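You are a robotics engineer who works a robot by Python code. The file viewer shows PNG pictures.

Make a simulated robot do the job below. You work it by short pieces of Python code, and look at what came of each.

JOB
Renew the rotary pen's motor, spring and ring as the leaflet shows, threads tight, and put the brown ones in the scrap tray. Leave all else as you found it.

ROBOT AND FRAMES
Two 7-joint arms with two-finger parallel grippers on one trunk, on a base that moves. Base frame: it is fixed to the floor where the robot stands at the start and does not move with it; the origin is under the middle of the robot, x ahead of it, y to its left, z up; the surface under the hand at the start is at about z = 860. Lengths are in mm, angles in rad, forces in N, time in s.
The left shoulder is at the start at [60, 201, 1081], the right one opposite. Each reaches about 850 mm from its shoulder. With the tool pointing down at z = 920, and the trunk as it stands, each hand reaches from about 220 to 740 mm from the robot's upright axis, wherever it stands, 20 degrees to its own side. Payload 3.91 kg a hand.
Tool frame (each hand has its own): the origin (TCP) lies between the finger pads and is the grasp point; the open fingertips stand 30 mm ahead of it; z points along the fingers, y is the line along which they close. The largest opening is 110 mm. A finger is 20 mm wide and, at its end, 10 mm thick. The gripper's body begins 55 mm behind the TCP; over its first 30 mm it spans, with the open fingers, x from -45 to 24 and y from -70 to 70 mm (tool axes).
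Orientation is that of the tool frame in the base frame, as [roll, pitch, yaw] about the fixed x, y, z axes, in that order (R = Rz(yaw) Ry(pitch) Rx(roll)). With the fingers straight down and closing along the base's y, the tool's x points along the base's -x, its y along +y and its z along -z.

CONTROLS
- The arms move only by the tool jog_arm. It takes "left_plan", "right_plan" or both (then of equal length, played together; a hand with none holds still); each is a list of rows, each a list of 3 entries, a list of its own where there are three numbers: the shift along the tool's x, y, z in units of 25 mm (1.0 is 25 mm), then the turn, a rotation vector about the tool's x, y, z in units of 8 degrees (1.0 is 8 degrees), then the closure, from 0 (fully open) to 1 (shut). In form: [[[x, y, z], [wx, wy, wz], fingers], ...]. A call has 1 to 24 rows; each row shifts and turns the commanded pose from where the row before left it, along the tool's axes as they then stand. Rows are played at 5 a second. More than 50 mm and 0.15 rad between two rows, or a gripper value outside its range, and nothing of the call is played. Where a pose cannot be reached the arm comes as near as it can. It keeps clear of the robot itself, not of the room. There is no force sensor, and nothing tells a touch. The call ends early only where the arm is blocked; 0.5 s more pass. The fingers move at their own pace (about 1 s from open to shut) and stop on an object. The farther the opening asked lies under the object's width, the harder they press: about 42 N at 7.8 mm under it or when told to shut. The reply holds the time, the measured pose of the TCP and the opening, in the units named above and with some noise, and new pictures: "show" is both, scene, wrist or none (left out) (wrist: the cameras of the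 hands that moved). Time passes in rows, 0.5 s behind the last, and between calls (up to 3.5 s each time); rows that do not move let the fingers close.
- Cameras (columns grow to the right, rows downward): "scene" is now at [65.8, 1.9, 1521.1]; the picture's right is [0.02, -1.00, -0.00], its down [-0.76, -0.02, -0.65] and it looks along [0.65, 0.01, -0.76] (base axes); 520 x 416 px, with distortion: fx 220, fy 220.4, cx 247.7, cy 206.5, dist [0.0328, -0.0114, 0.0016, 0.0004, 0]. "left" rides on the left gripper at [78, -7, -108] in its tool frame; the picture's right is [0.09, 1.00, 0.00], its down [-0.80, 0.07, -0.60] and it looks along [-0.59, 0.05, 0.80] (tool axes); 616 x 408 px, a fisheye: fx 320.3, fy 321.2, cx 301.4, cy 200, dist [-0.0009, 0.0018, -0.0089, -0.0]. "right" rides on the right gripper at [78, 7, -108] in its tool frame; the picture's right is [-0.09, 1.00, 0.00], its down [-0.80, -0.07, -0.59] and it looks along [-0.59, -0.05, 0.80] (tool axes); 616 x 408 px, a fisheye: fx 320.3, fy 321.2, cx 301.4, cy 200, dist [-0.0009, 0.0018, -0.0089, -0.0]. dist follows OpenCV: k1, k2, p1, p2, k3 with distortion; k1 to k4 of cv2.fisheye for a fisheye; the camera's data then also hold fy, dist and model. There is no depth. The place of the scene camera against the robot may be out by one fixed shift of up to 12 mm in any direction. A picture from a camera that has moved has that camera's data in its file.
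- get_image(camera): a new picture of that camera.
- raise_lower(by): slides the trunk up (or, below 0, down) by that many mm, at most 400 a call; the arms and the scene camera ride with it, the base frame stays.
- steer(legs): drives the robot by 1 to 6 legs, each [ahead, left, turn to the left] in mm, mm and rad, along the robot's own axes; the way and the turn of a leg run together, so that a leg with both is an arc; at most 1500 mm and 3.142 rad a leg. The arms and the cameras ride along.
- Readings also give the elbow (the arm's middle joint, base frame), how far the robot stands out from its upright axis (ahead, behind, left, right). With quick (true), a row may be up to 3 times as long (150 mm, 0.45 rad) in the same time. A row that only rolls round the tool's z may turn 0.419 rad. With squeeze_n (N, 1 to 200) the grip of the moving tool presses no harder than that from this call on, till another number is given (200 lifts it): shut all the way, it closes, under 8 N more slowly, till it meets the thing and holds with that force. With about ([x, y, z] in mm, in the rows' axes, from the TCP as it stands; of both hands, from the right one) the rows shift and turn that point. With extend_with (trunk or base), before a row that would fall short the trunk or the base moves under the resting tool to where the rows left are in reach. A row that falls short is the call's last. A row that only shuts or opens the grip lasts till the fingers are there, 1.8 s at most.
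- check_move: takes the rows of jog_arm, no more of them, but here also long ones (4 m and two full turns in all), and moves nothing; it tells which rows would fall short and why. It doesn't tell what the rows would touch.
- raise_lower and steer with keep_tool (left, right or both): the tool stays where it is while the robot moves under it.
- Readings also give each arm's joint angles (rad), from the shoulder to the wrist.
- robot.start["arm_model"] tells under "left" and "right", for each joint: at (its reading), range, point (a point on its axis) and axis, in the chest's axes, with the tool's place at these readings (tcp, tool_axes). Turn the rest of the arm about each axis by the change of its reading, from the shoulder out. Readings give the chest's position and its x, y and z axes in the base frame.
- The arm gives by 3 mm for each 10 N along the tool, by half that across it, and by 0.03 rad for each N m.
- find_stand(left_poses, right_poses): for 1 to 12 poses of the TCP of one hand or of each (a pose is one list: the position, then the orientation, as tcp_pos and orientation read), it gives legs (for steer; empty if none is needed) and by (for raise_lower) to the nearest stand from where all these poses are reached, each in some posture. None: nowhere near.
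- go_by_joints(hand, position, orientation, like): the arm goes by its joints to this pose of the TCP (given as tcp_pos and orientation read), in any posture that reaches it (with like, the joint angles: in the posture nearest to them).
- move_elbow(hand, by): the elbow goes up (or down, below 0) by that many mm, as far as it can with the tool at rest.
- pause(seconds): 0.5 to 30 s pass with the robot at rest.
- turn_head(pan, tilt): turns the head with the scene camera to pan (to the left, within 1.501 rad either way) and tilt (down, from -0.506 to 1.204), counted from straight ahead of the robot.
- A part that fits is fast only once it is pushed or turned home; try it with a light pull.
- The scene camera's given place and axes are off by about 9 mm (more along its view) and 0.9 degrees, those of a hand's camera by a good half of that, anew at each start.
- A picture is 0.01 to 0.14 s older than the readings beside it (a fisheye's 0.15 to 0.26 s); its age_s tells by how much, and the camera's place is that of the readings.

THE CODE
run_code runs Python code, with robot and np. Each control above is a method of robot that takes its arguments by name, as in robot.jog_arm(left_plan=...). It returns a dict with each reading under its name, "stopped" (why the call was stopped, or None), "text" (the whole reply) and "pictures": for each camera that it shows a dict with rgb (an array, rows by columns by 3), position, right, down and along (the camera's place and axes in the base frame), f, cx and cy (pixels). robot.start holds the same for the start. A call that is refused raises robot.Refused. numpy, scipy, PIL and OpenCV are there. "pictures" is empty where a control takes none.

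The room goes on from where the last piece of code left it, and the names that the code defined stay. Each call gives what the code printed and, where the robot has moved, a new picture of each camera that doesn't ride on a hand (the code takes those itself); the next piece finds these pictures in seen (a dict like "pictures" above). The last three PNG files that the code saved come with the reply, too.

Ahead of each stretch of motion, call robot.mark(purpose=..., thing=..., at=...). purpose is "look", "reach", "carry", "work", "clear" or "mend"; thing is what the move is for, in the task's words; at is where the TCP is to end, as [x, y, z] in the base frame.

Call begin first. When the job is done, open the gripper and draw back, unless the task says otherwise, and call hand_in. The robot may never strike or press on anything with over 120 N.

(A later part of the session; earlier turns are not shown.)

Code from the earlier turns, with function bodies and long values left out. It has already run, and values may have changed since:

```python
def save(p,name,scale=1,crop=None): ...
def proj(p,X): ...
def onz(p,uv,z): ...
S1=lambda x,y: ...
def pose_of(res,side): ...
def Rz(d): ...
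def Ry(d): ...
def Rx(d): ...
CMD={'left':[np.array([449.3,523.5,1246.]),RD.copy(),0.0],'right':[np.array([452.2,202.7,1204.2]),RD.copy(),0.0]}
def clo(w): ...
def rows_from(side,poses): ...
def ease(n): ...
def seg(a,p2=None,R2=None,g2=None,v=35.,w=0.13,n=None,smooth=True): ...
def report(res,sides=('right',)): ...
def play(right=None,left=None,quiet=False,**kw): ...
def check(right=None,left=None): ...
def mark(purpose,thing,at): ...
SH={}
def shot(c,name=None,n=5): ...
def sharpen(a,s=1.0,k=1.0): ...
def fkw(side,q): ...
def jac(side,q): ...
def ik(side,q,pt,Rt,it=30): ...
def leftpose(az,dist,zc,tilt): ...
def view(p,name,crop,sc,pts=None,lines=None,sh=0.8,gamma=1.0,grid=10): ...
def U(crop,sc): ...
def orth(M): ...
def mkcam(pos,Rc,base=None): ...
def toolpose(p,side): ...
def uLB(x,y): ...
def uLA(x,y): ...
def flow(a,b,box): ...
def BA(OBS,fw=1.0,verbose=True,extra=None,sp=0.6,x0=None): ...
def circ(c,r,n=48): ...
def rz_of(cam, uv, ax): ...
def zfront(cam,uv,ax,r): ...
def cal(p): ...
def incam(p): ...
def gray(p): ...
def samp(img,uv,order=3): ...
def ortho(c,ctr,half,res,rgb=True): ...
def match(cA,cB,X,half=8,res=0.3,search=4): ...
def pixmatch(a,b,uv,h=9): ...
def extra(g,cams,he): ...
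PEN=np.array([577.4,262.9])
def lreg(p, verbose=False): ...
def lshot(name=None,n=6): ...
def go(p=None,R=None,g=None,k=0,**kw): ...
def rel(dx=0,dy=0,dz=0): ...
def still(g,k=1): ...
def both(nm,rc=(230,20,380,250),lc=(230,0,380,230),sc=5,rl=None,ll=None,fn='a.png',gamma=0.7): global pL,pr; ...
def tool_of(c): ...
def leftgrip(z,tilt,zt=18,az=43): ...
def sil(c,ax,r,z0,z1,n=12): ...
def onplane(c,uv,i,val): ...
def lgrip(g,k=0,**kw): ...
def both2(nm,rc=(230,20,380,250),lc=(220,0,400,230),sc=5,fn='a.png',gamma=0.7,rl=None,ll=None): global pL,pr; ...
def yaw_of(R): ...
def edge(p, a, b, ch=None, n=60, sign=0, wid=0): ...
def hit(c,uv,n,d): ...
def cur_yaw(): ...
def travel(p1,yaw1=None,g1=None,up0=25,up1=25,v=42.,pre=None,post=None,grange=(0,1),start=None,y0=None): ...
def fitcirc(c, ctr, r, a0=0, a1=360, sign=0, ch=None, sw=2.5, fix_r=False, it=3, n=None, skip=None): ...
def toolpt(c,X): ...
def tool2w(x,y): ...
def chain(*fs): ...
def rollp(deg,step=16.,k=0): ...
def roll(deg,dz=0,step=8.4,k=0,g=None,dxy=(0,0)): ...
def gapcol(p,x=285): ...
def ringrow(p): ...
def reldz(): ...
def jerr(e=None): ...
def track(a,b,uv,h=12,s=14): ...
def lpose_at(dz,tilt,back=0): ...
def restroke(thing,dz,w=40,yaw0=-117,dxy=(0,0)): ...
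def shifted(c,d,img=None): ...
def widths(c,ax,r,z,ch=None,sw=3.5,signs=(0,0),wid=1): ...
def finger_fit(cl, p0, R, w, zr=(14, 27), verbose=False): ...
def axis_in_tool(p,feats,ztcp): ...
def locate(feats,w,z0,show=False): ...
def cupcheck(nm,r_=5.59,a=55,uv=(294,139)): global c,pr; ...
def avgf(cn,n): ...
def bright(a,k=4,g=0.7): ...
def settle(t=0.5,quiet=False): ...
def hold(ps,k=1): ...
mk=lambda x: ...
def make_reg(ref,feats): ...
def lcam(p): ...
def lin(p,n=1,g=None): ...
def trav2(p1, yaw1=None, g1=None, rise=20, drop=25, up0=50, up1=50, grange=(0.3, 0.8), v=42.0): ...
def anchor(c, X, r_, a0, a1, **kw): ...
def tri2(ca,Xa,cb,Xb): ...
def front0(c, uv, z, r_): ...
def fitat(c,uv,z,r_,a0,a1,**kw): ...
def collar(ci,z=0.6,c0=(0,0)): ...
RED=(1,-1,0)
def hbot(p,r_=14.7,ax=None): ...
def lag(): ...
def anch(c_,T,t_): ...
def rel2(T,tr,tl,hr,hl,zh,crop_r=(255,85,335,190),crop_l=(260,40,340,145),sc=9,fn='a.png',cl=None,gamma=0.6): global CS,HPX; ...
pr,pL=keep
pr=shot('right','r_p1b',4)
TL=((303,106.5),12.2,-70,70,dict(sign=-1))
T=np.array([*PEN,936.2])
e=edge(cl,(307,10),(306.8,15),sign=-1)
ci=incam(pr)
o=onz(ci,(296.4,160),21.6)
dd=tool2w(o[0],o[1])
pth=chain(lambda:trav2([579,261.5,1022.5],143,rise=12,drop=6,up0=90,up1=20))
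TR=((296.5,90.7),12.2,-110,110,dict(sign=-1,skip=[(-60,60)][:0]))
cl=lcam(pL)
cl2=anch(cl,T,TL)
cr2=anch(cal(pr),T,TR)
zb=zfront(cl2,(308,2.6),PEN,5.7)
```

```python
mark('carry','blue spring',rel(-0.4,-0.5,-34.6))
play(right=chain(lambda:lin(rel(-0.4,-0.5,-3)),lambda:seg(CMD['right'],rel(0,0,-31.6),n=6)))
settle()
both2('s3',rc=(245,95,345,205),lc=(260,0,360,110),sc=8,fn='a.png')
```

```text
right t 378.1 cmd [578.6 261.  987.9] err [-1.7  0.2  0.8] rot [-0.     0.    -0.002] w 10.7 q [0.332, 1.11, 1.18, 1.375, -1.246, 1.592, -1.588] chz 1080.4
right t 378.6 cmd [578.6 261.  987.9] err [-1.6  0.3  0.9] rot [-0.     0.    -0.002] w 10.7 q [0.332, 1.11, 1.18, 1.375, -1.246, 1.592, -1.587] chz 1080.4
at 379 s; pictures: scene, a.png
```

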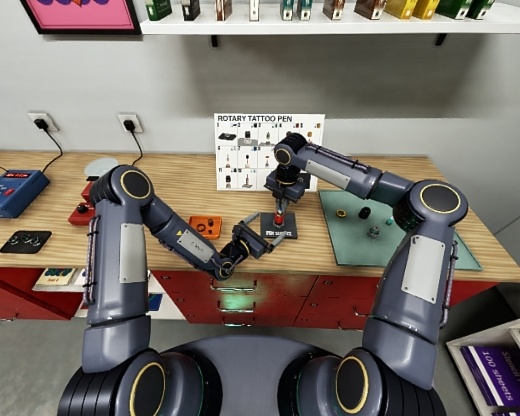

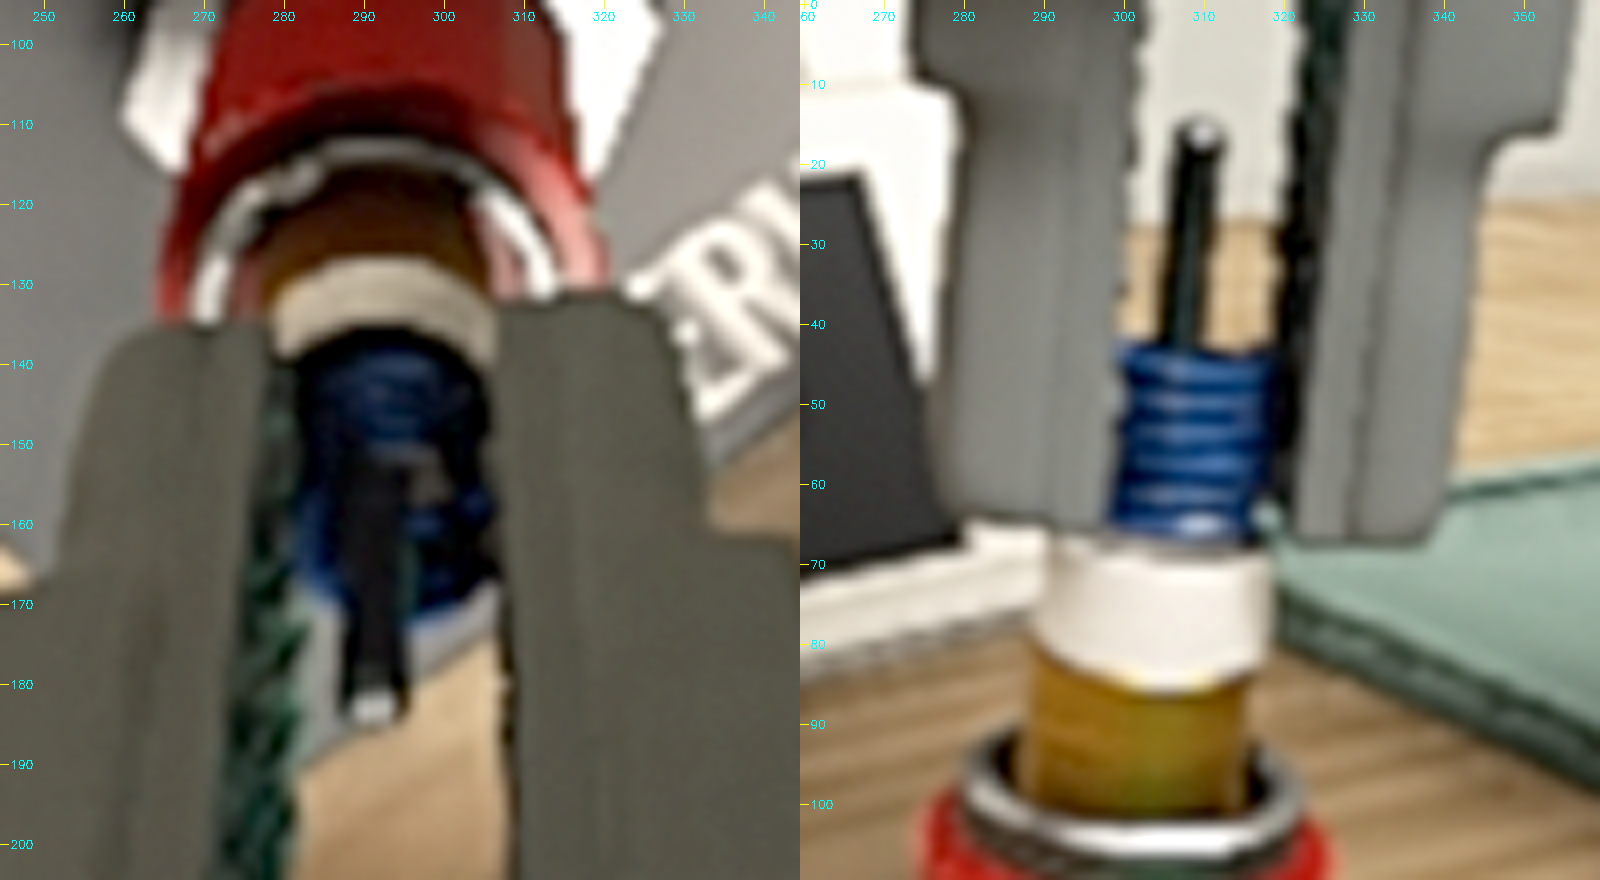

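```python
cl=lcam(pL);print(cl['reg'],[widths(cl,PEN,1.75,z,sw=3) for z in (972,976,980)],widths(cl,PEN,7.8,951))
play(right=chain(lambda:lin(rel(0.8,0.9,0.2)),lambda:lin(rel()),lambda:still(clo(24))),quiet=True)
both2('s4',rc=(245,95,345,205),lc=(260,0,360,110),sc=8,fn='b.png')
mark('reach','washer',[482.5,-216.5,905])
pth=chain(lambda:trav2([482.8,-216.5,905.5],143,g1=clo(27),rise=34,drop=16,up0=15,up1=100))
print(np.round([[*q[0],yaw_of(q[1])] for q in pth],0));check(right=pth)
print([k for k in SH if 'wa' in k or 'wput' in k])
```

```text
(10, array([ 0.02,  1.76, -0.3 , -0.08,  0.19,  0.06]), 0.74) [(3.62, 0.72), (3.54, 0.88), (3.45, 0.64)] (15.7, 0.73)
[[ 579.  262. 1001.  143.]
 [ 579.  257. 1024.  143.]
 [ 571.  219. 1027.  143.]
 [ 563.  181. 1027.  143.]
 [ 555.  142. 1025.  143.]
 [ 547.  104. 1023.  143.]
 [ 540.   65. 1020.  143.]
 [ 532.   27. 1015.  143.]
 [ 524.  -11. 1010.  143.]
 [ 517.  -49. 1004.  143.]
 [ 509.  -87.  997.  143.]
 [ 501. -124.  987.  143.]
 [ 494. -161.  974.  143.]
 [ 487. -195.  956.  143.]
 [ 483. -214.  935.  143.]
 [ 483. -216.  915.  143.]
 [ 483. -216.  906.  143.]]
every row is in reach
['r_wash0', 'l_wash0', 'r_wash1', 'l_wash1', 'r_wash2', 'l_wash2', 'r_wput0', 'r_wput1', 'r_wput2', 'r_wput3', 'r_wput4']
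at 380 s; pictures: scene, b.png
```

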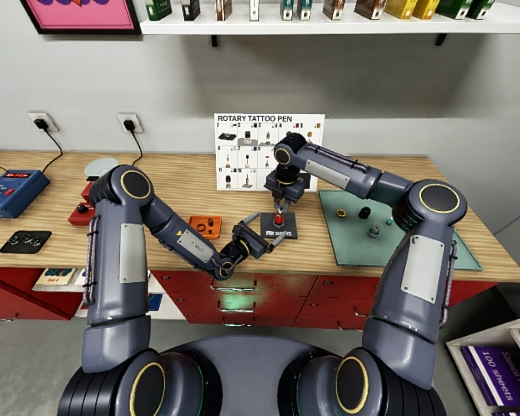

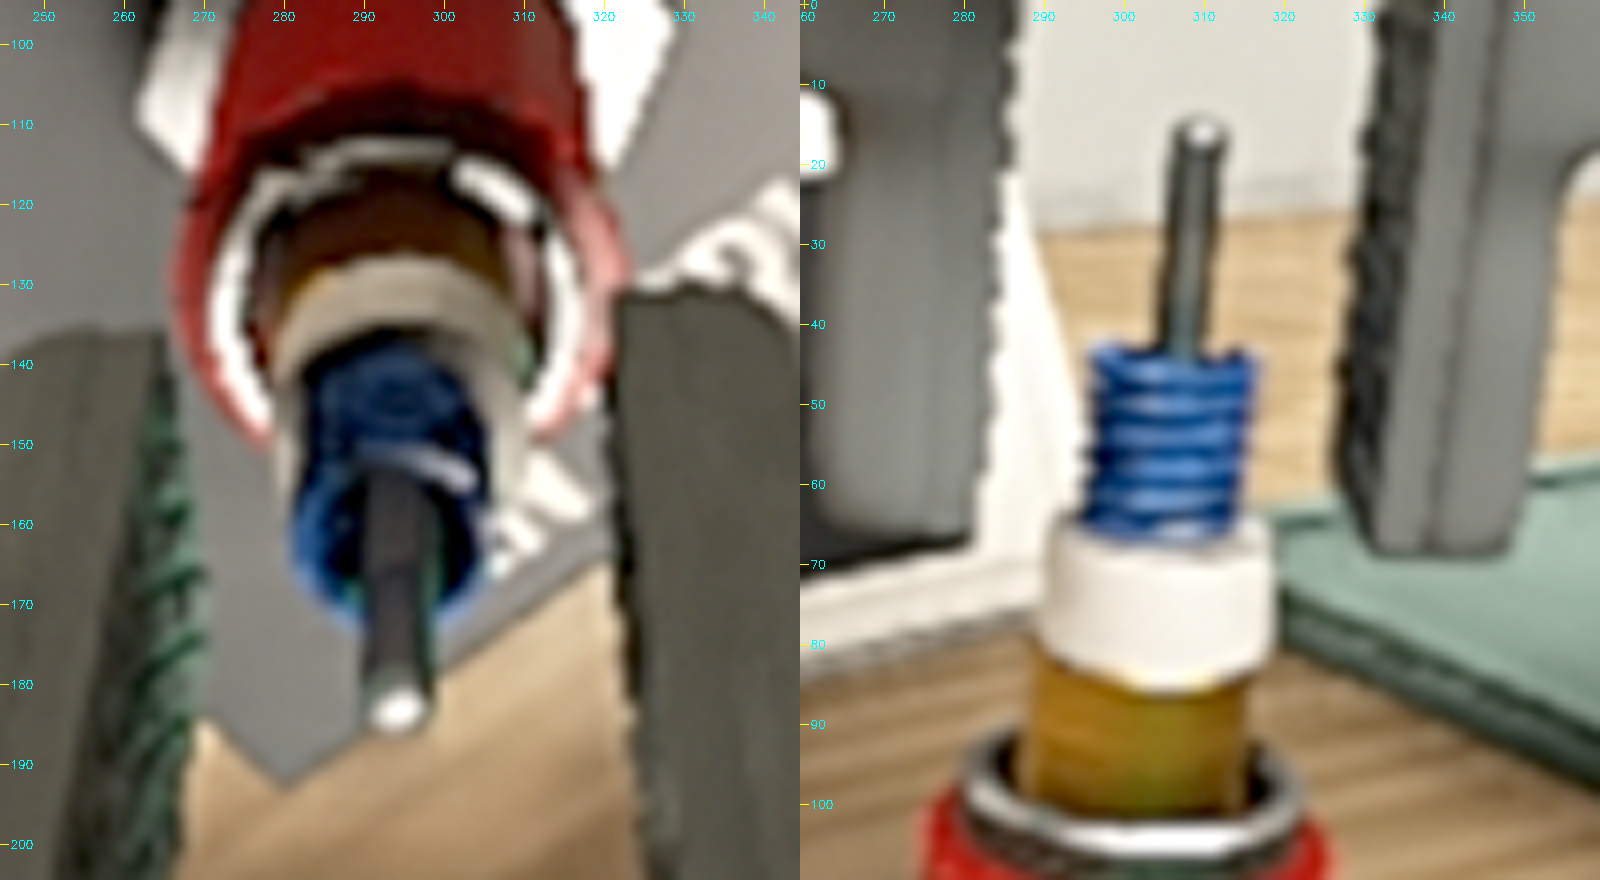

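```python
play(right=pth)
settle()
both2('w1',rc=(245,100,345,200),lc=(260,0,360,110),sc=8,fn='a.png')
save(np.hstack([view(SH[k],None,(260,110,330,190),6,gamma=0.7) for k in ('r_wash1','r_wput2','r_wput3','r_w1')]),'b.png')
for k in ('r_wash1','r_wput1','r_wput2','r_wput3','r_wput4','r_w1'): print(k,SH[k]['meas'][0],cal(SH[k])['tool'][0],SH[k]['w'])
```

```text
right t 384.2 cmd [ 482.8 -216.5  905.5] err [-1.2  2.   0.4] rot [ 0.004 -0.003  0.004] w 26.7 q [1.311, 1.054, 1.312, 1.206, -1.344, 1.475, -2.656] chz 1082.5
right t 384.7 cmd [ 482.8 -216.5  905.5] err [-1.3  1.9  0.4] rot [ 0.004 -0.003  0.002] w 26.7 q [1.311, 1.056, 1.312, 1.206, -1.344, 1.477, -2.656] chz 1082.5
r_wash1 [577.84  262.276 999.7  ] [577.456 262.187 999.548] 13.2
r_wput1 [ 480.954 -215.411  911.9  ] [ 480.548 -215.487  912.95 ] 13.2
r_wput2 [ 483.087 -216.685  911.4  ] [ 482.524 -215.818  911.61 ] 13.2
r_wput3 [ 481.88  -216.255  905.9  ] [ 482.249 -216.311  905.736] 13.2
r_wput4 [ 483.04  -215.326  935.1  ] [ 482.734 -215.39   935.205] 24.0
r_w1 [ 481.514 -214.583  905.9  ] [ 481.248 -215.143  906.024] 26.7
at 385 s; pictures: scene, a.png, b.png
```

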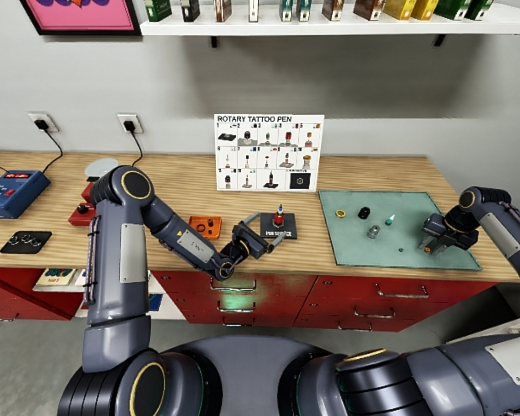

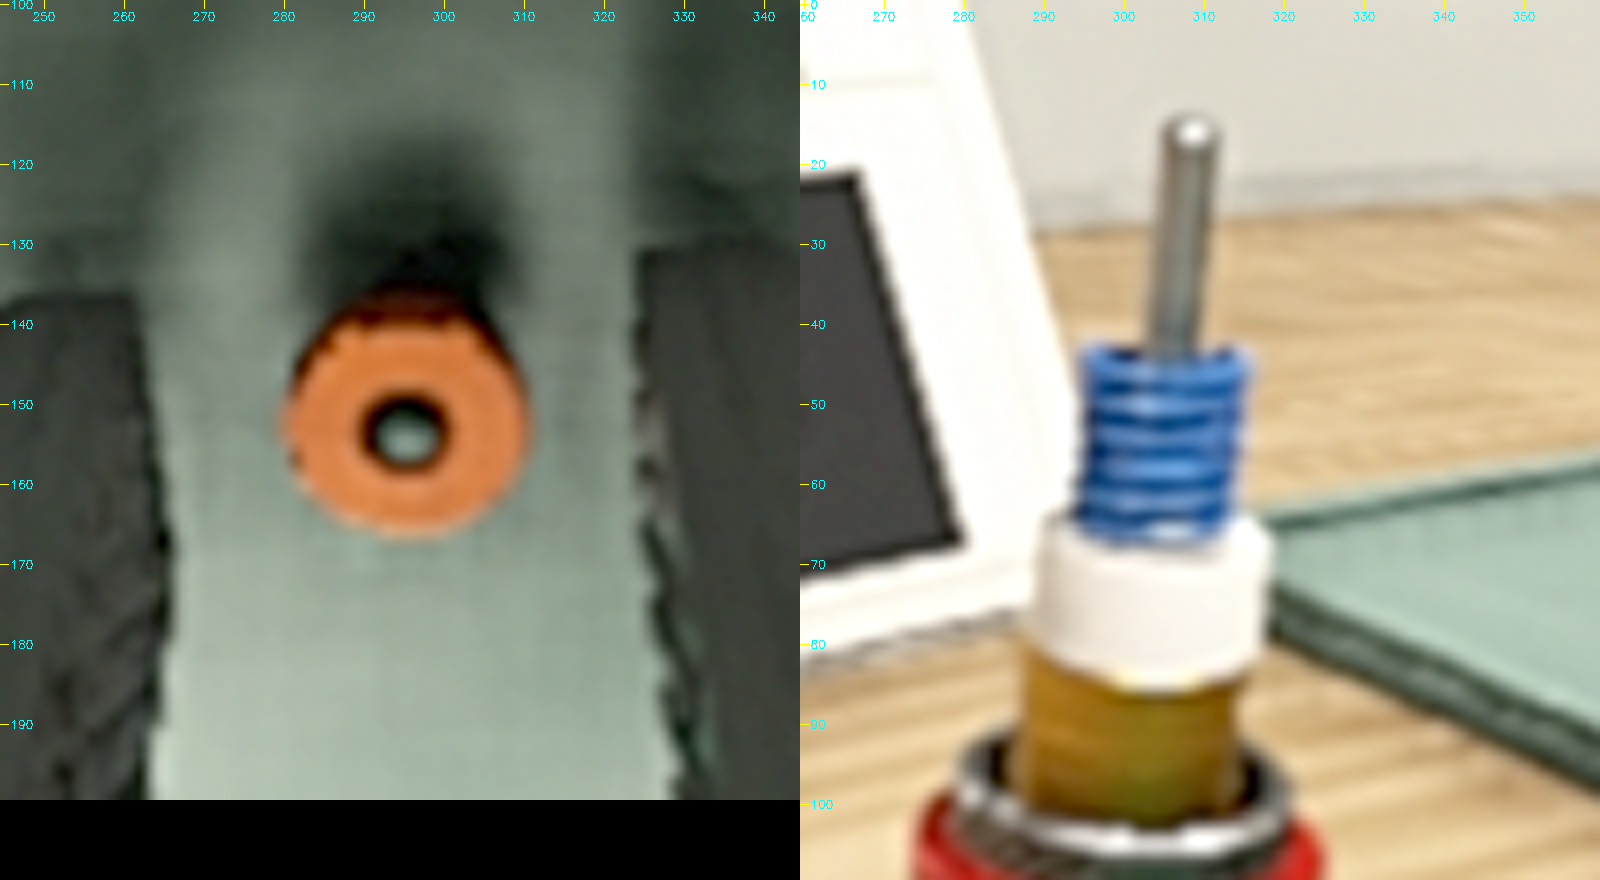

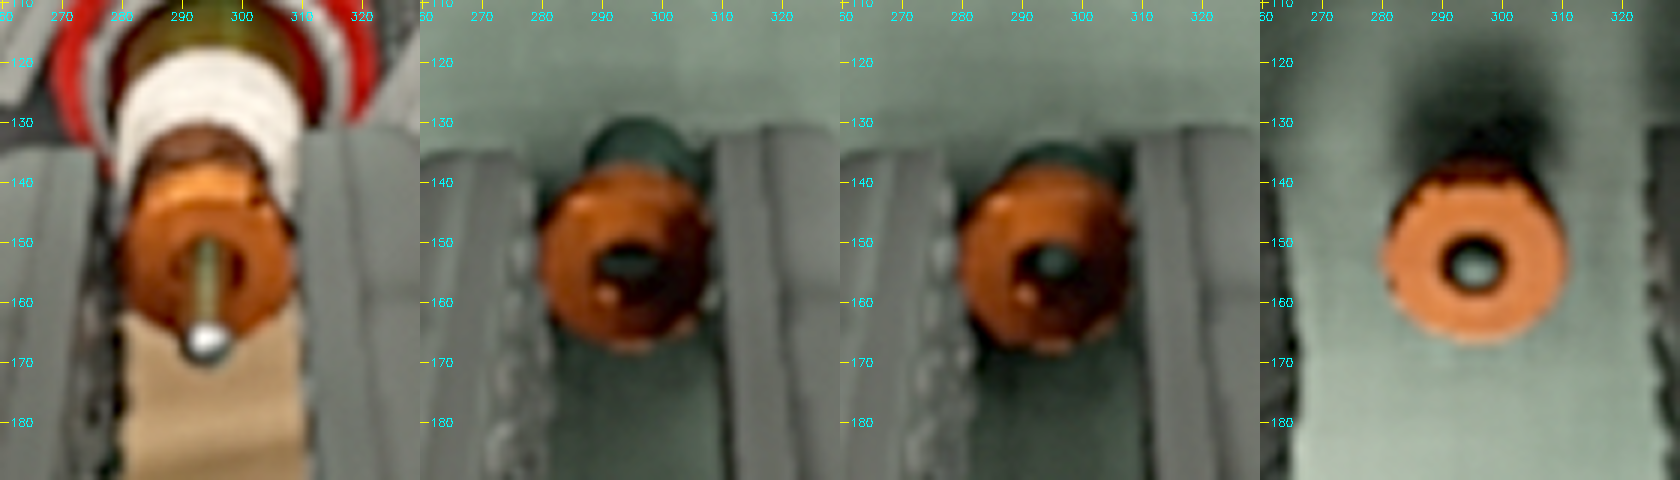

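```python
dd=tool2w(0.3,0.45)
play(right=chain(lambda:seg(CMD['right'],rel(dd[0],dd[1],-0.9),None,clo(19),n=1),lambda:still(1.0)),squeeze_n=12)
pr=shot('right','r_w1b',4)
mark('carry','washer',[579,261.3,1020])
pth=chain(lambda:trav2([579,261.3,1020],143,rise=14,drop=6,up0=100,up1=20))
print(np.round([[*q[0],yaw_of(q[1])] for q in pth],0))
play(right=pth)
settle()
both2('w2',rc=(245,85,345,195),lc=(260,0,360,110),sc=8,fn='a.png')
```

```text
right t 386.4 cmd [ 482.8 -217.   904.6] err [-1.1  1.5 -0.7] rot [0.002 0.004 0.   ] w 12.9 q [1.306, 1.058, 1.309, 1.199, -1.344, 1.478, -2.66] chz 1082.6
[[ 483. -217.  918.  143.]
 [ 485. -208.  942.  143.]
 [ 491. -176.  966.  143.]
 [ 498. -140.  981.  143.]
 [ 506. -102.  993.  143.]
 [ 514.  -64. 1002.  143.]
 [ 521.  -25. 1010.  143.]
 [ 529.   14. 1016.  143.]
 [ 537.   53. 1021.  143.]
 [ 545.   92. 1026.  143.]
 [ 553.  131. 1029.  143.]
 [ 561.  170. 1031.  143.]
 [ 569.  210. 1032.  143.]
 [ 575.  239. 1031.  143.]
 [ 578.  258. 1028.  143.]
 [ 579.  261. 1020.  143.]]
right t 390.6 cmd [ 579.   261.3 1020. ] err [-2.4  0.6 -1.9] rot [0.002 0.004 0.   ] w 12.9 q [0.311, 1.072, 1.208, 1.342, -1.211, 1.644, -1.602] chz 1082.4
right t 391.1 cmd [ 579.   261.3 1020. ] err [-2.5  0.7 -1.8] rot [0.002 0.004 0.   ] w 12.9 q [0.311, 1.072, 1.208, 1.342, -1.211, 1.644, -1.602] chz 1082.4
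at 391 s; pictures: scene, a.png
```

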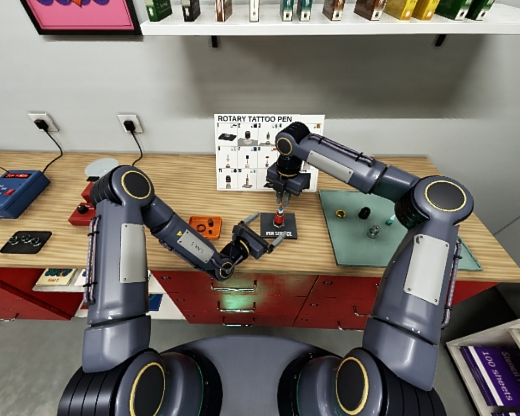

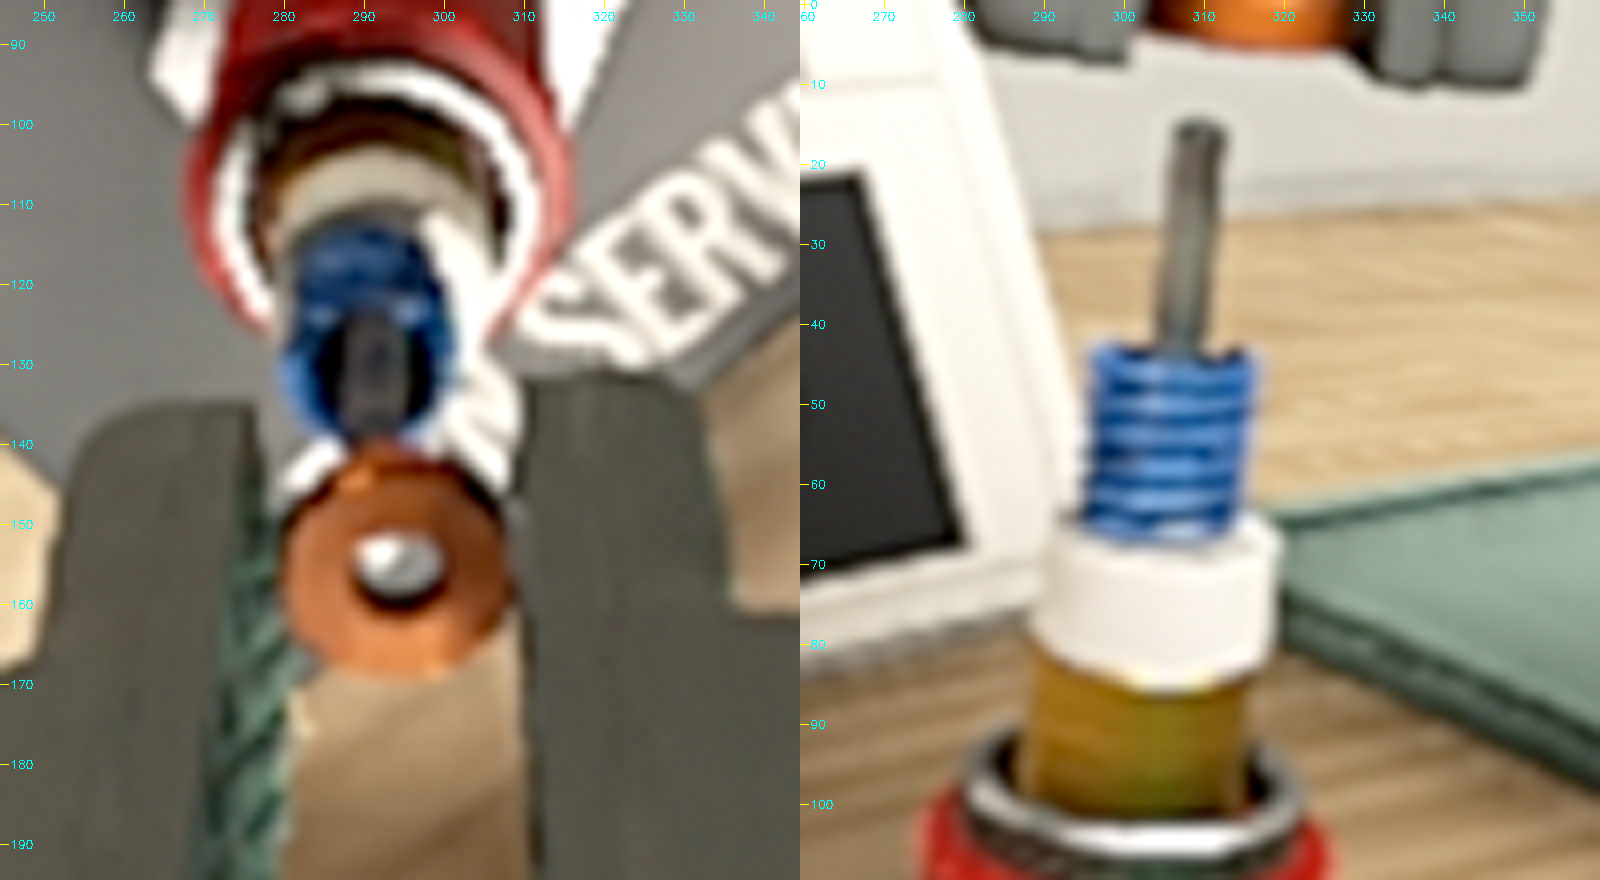

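```python
def state(TRuv,show=None):
    global cl2,cr2
    cl2=anch(lcam(pL),T,TL);cr2=anch(cal(pr),T,(TRuv,12.2,-110,110,dict(sign=-1,sw=3)))
state((292,92.3))
LAT=np.array([-0.695,-0.719]);ALO=np.array([0.719,-0.695])
zb=zfront(cl2,edge(cl2,(317,2),(317,9)),PEN,7);print('washer bottom',zb)
el=edge(cl2,(299,1.5),(306,2),ch=RED,sign=1);er=edge(cl2,(324,3),(333,3.5),ch=RED,sign=-1);print(el,er,rz_of(cl2,(el+er)/2,PEN))
print('rod lat',[widths(cl2,PEN,1.75,z,sw=3.5) for z in (972,976,980)])
f=fitat(cr2,(291.5,102.5),947,7.8,-70,70,sign=-1);print('foot bottom',f,f[0]-T,(f[0]-T)[:2]@LAT,(f[0]-T)[:2]@ALO)
g=fitcirc(cr2,onz(cr2,(294.2,155.7),zb+4.3),2.7,0,350,sign=0);print('hole',g,(g[0]-T)[:2]@LAT,(g[0]-T)[:2]@ALO)
h=fitcirc(cr2,onz(cr2,(294.2,155.7),zb+4.3),6.9,120,240,sign=0,fix_r=True);print('rim',h,(h[0]-T)[:2]@LAT,(h[0]-T)[:2]@ALO)
s_=fitcirc(cr2,onz(cr2,(290.7,131),967.8),5.6,60,300,sign=-1,ch=(-1,0,1),skip=[(150,210)]);print('spring',s_,(s_[0]-T)[:2]@LAT,(s_[0]-T)[:2]@ALO)
view(pr,'a.png',(260,85,330,180),11,gamma=0.7,lines=[proj(cr2,circ(x[0],x[1])) for x in (f,g,h,s_)]+[proj(cr2,circ(T,12.2))])
```

```text
washer bottom 989.7591349751
[304.007   1.858] [326.495   3.139] (2.7173245079790433, 990.8116229165751)
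rod lat [(3.81, 0.41), (3.67, 0.55), (3.45, 0.38)]
foot bottom (array([578.182, 261.748, 947.   ]), 7.8, 0.12) [ 0.782 -1.152 10.8  ] 0.28459646041573866 1.3624887925913596
hole (array([576.676, 260.127, 994.059]), 1.9891419301254023, 0.18) 2.4970225121648806 1.4071890364869717
rim (array([576.157, 260.823, 994.059]), 6.9, 0.17) 2.3568596837603475 0.5500392349903572
spring (array([578.06 , 261.849, 967.8  ]), 5.968590070668062, 0.13) 0.296927228888463 1.2055174458958604
at 391 s; pictures: a.png
```

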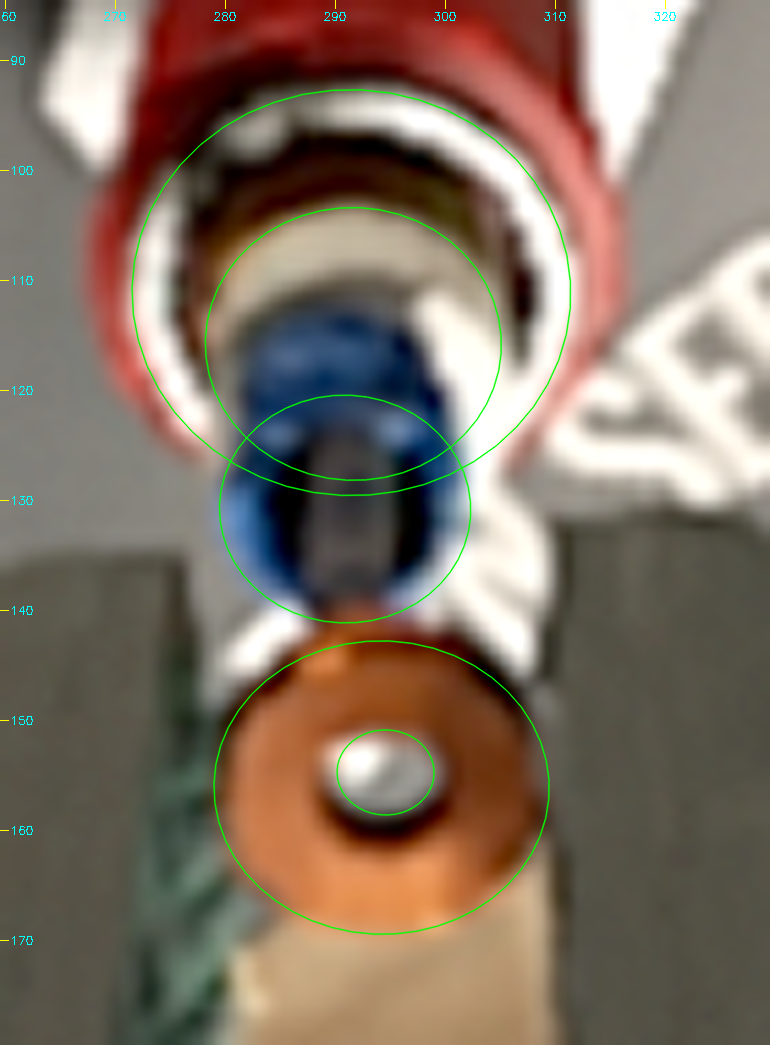

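```python
go(rel(1.8,1.15,-3.4),n=2)
settle()
both2('w3',rc=(245,85,345,195),lc=(260,0,360,110),sc=8,fn='b.png')
state((295.3,95.3))
e=edge(cl2,(311,6),(311,13.5),ch=RED,sign=-1);zb=zfront(cl2,e,PEN,7);print('washer bottom',e,zb)
el=edge(cl2,(294,6),(302,6.5),ch=RED,sign=1);er=edge(cl2,(318,7.5),(327,8),ch=RED,sign=-1);print(el,er,rz_of(cl2,(el+er)/2,PEN))
print('rod lat',[widths(cl2,PEN,1.75,z,sw=3.5) for z in (972,976,980)])
la=lambda X:(round((X-T)[:2]@LAT,2),round((X-T)[:2]@ALO,2))
f=fitat(cr2,(295,106),947,7.8,-70,70,sign=-1,sw=3);print('foot bottom',f,la(f[0]))
print('washer',la(onz(cr2,(294.2,156),zb+4.3)))
```

```text
right t 391.8 cmd [ 580.8  262.4 1016.6] err [-1.8 -0.1 -0.1] rot [0.002 0.004 0.   ] w 12.9 q [0.305, 1.08, 1.201, 1.332, -1.216, 1.641, -1.607] chz 1082.4
right t 392.3 cmd [ 580.8  262.4 1016.6] err [-1.9 -0.  -0.1] rot [0.002 0.004 0.   ] w 12.9 q [0.305, 1.08, 1.201, 1.332, -1.216, 1.641, -1.607] chz 1082.4
washer bottom [311.     10.944] 987.0469795953173
[299.237   6.327] [321.2     7.678] (0.44850765709553286, 988.1503482433505)
rod lat [(3.76, 0.49), (3.64, 0.58), (3.51, 0.4)]
foot bottom (array([578.092, 261.807, 947.   ]), 7.8, 0.2) (np.float64(0.3), np.float64(1.26))
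washer (np.float64(-0.54), np.float64(2.25))
at 392 s; pictures: scene, b.png
```

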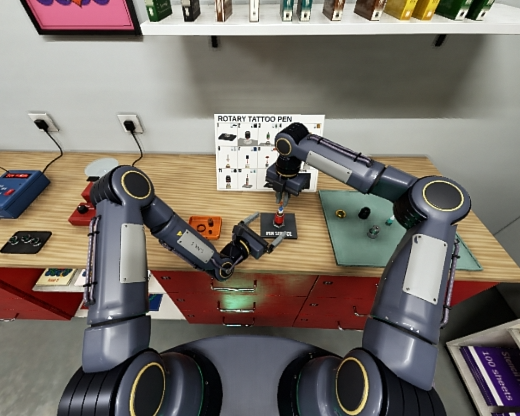

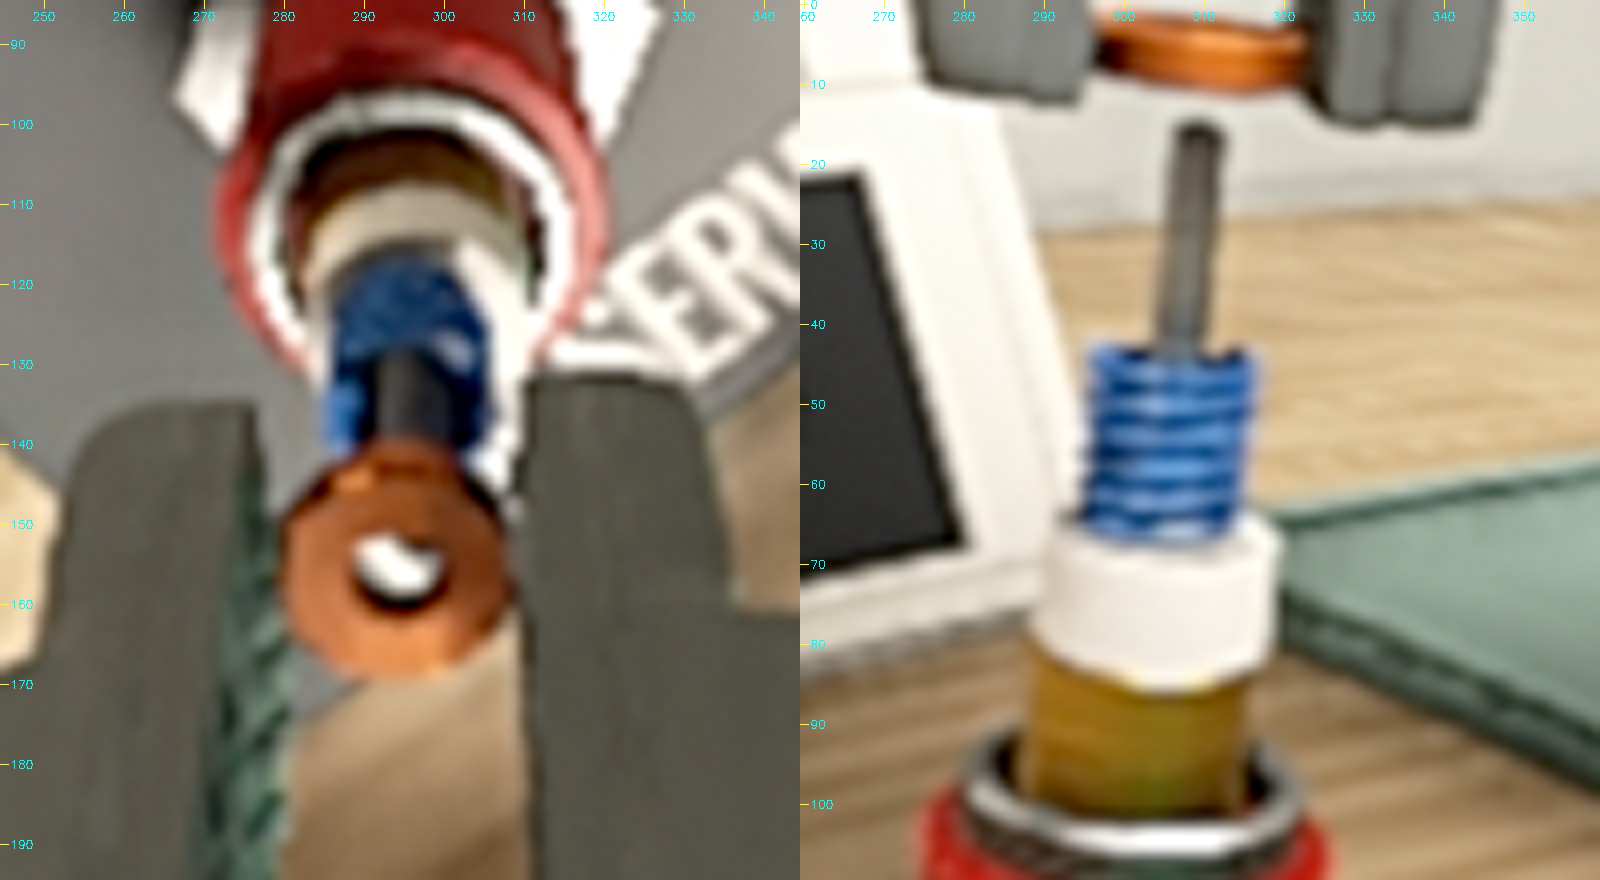

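```python
mark('carry','washer',rel(-1,0,-18.5))
play(right=chain(lambda:lin(rel(-0.9,0,-0.8)),lambda:seg(CMD['right'],rel(0,0,-5.5),n=3)))
both2('w4',rc=(245,85,345,195),lc=(260,0,360,110),sc=8,fn='b.png')
```

```text
right t 393.4 cmd [ 579.9  262.4 1010.3] err [-1.1  1.3  0.2] rot [0.003 0.005 0.   ] w 12.9 q [0.312, 1.098, 1.211, 1.342, -1.234, 1.641, -1.595] chz 1082.7
at 394 s; pictures: scene, b.png
```

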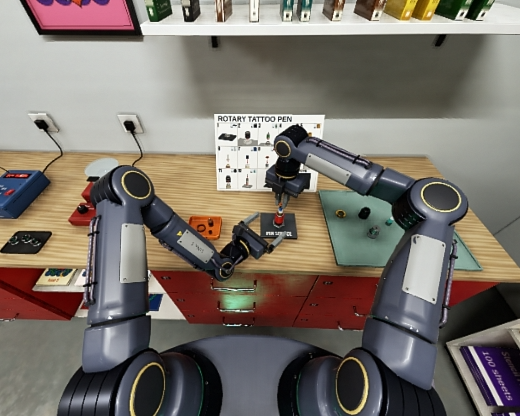

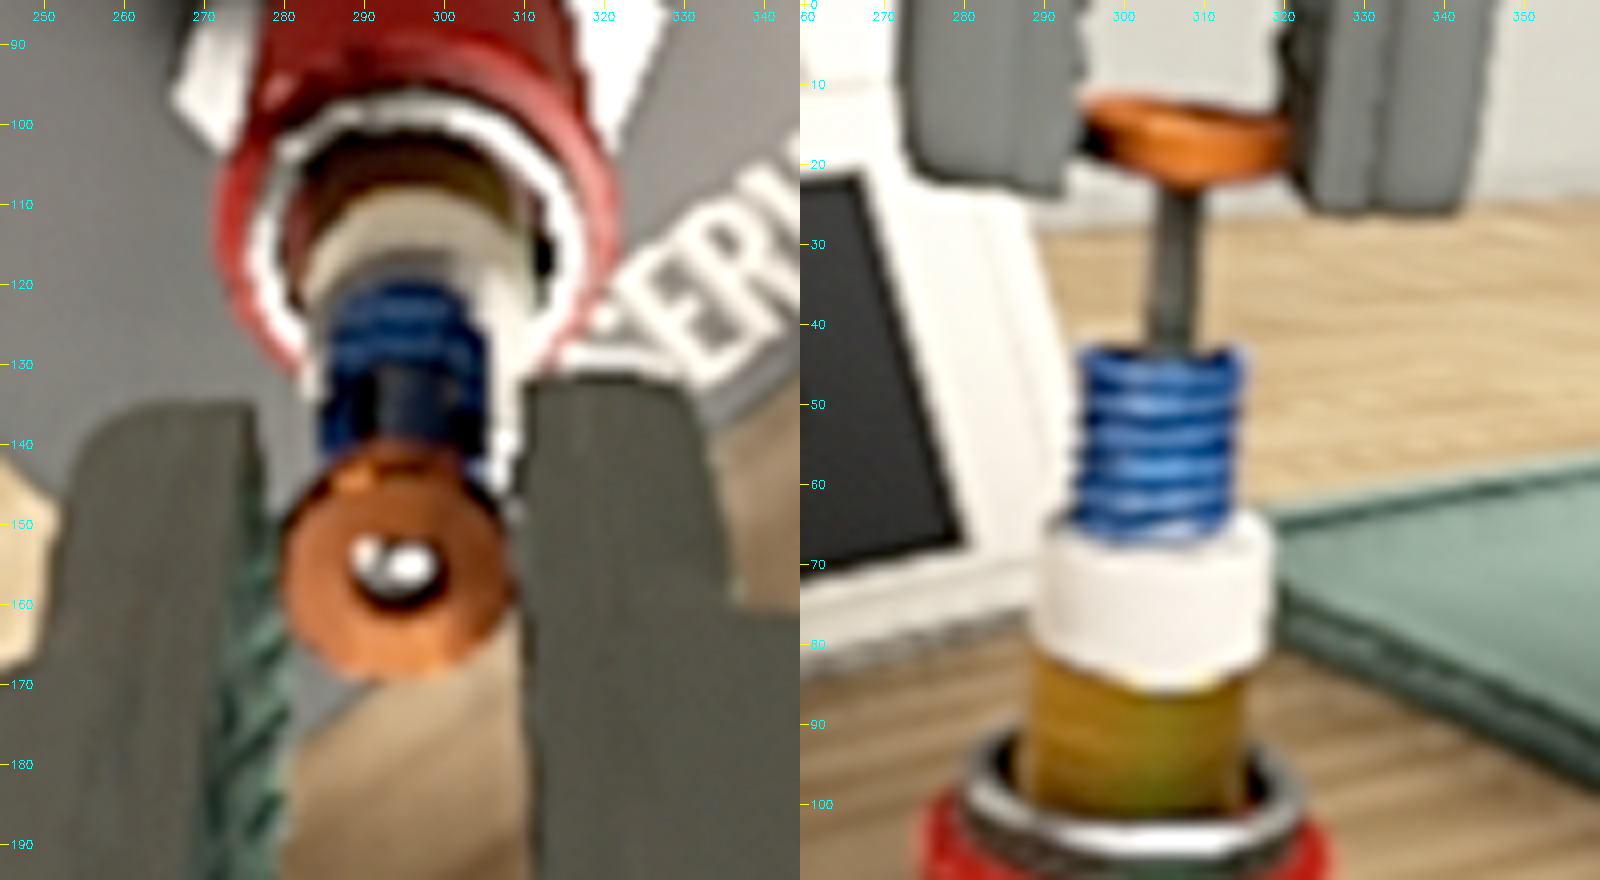

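```python
play(right=chain(lambda:lin(rel(-0.55,-0.6,-1)),lambda:seg(CMD['right'],rel(0,0,-10.8),n=4)))
settle()
both2('w5',rc=(245,85,345,195),lc=(260,0,360,110),sc=8,fn='b.png')
```

```text
right t 394.9 cmd [579.4 261.8 998.5] err [-2.   1.  -0.8] rot [0.002 0.004 0.   ] w 12.9 q [0.323, 1.108, 1.197, 1.36, -1.244, 1.616, -1.592] chz 1082.7
right t 395.4 cmd [579.4 261.8 998.5] err [-2.   1.  -0.8] rot [0.002 0.004 0.   ] w 12.9 q [0.325, 1.108, 1.197, 1.36, -1.244, 1.616, -1.592] chz 1082.7
at 395 s; pictures: scene, b.png
```

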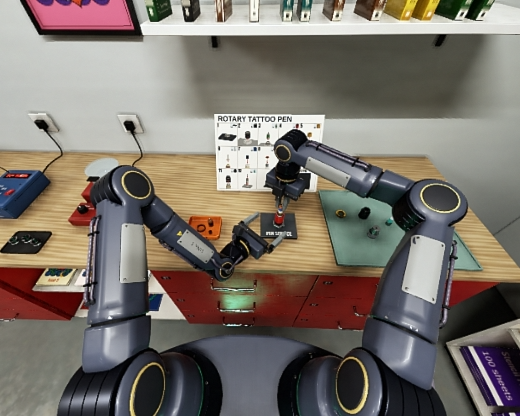

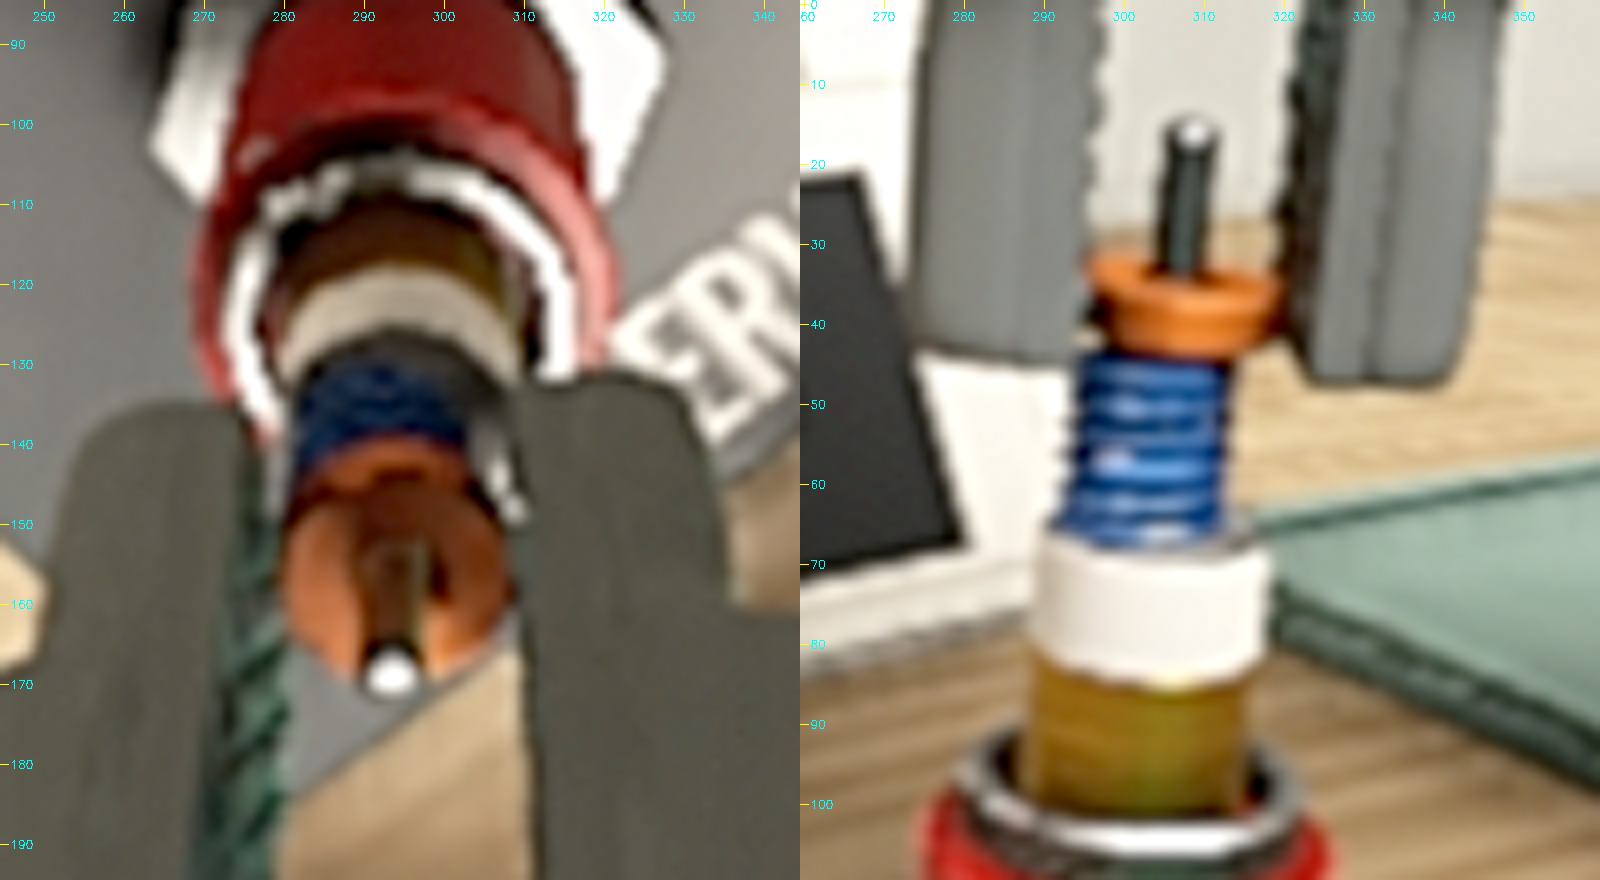

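```python
mark('clear','washer',rel(dz=26))
play(right=still(clo(28)),quiet=True)
both2('w6',rc=(245,85,345,195),lc=(260,0,360,110),sc=8,fn='b.png')
mark('reach','frame',[543.5,-62,902.7])
pth=chain(lambda:trav2([543.5,-62,902.7],143,g1=clo(46),rise=26,drop=42,up0=15,up1=70,grange=(0,0.5)))
print(np.round([[*q[0],yaw_of(q[1])] for q in pth],0))
play(right=pth)
settle()
both2('f1',rc=(235,100,355,240),lc=(260,0,360,110),sc=7,fn='a.png')
print([k for k in SH if 'fr' in k or 'fput' in k])
```

```text
[[ 579.  262. 1012.  143.]
 [ 578.  249. 1028.  143.]
 [ 574.  209. 1028.  143.]
 [ 569.  170. 1025.  143.]
 [ 565.  130. 1021.  143.]
 [ 560.   91. 1015.  143.]
 [ 556.   52. 1007.  143.]
 [ 552.   14.  997.  143.]
 [ 548.  -23.  984.  143.]
 [ 544.  -56.  961.  143.]
 [ 544.  -62.  933.  143.]
 [ 544.  -62.  913.  143.]
 [ 544.  -62.  903.  143.]]
right t 399.6 cmd [543.5 -62.  902.7] err [-2.5  1.5 -0.8] rot [-0.003  0.004  0.002] w 45.7 q [1.065, 1.068, 1.243, 1.412, -1.358, 1.45, -2.236] chz 1082.8
right t 400.1 cmd [543.5 -62.  902.7] err [-2.5  1.5 -0.7] rot [-0.003  0.004  0.002] w 45.7 q [1.065, 1.068, 1.243, 1.412, -1.358, 1.45, -2.236] chz 1082.8
['l_fr0', 'r_frame0', 'l_frame0', 'r_frame1', 'r_frame2', 'l_frame2', 'r_frame3', 'l_frame3', 'r_frame4', 'r_frame5', 'l_frame5', 'r_frame6', 'r_frame7', 'l_frame7', 'r_frame8', 'l_frame8', 'r_frame9', 'r_frame10', 'l_frame10', 'r_frame_up', 'l_frame_up', 'r_fput0', 'r_fput1', 'r_fput2', 'r_hfree', 'l_hfree']
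at 400 s; pictures: scene, b.png, a.png
```

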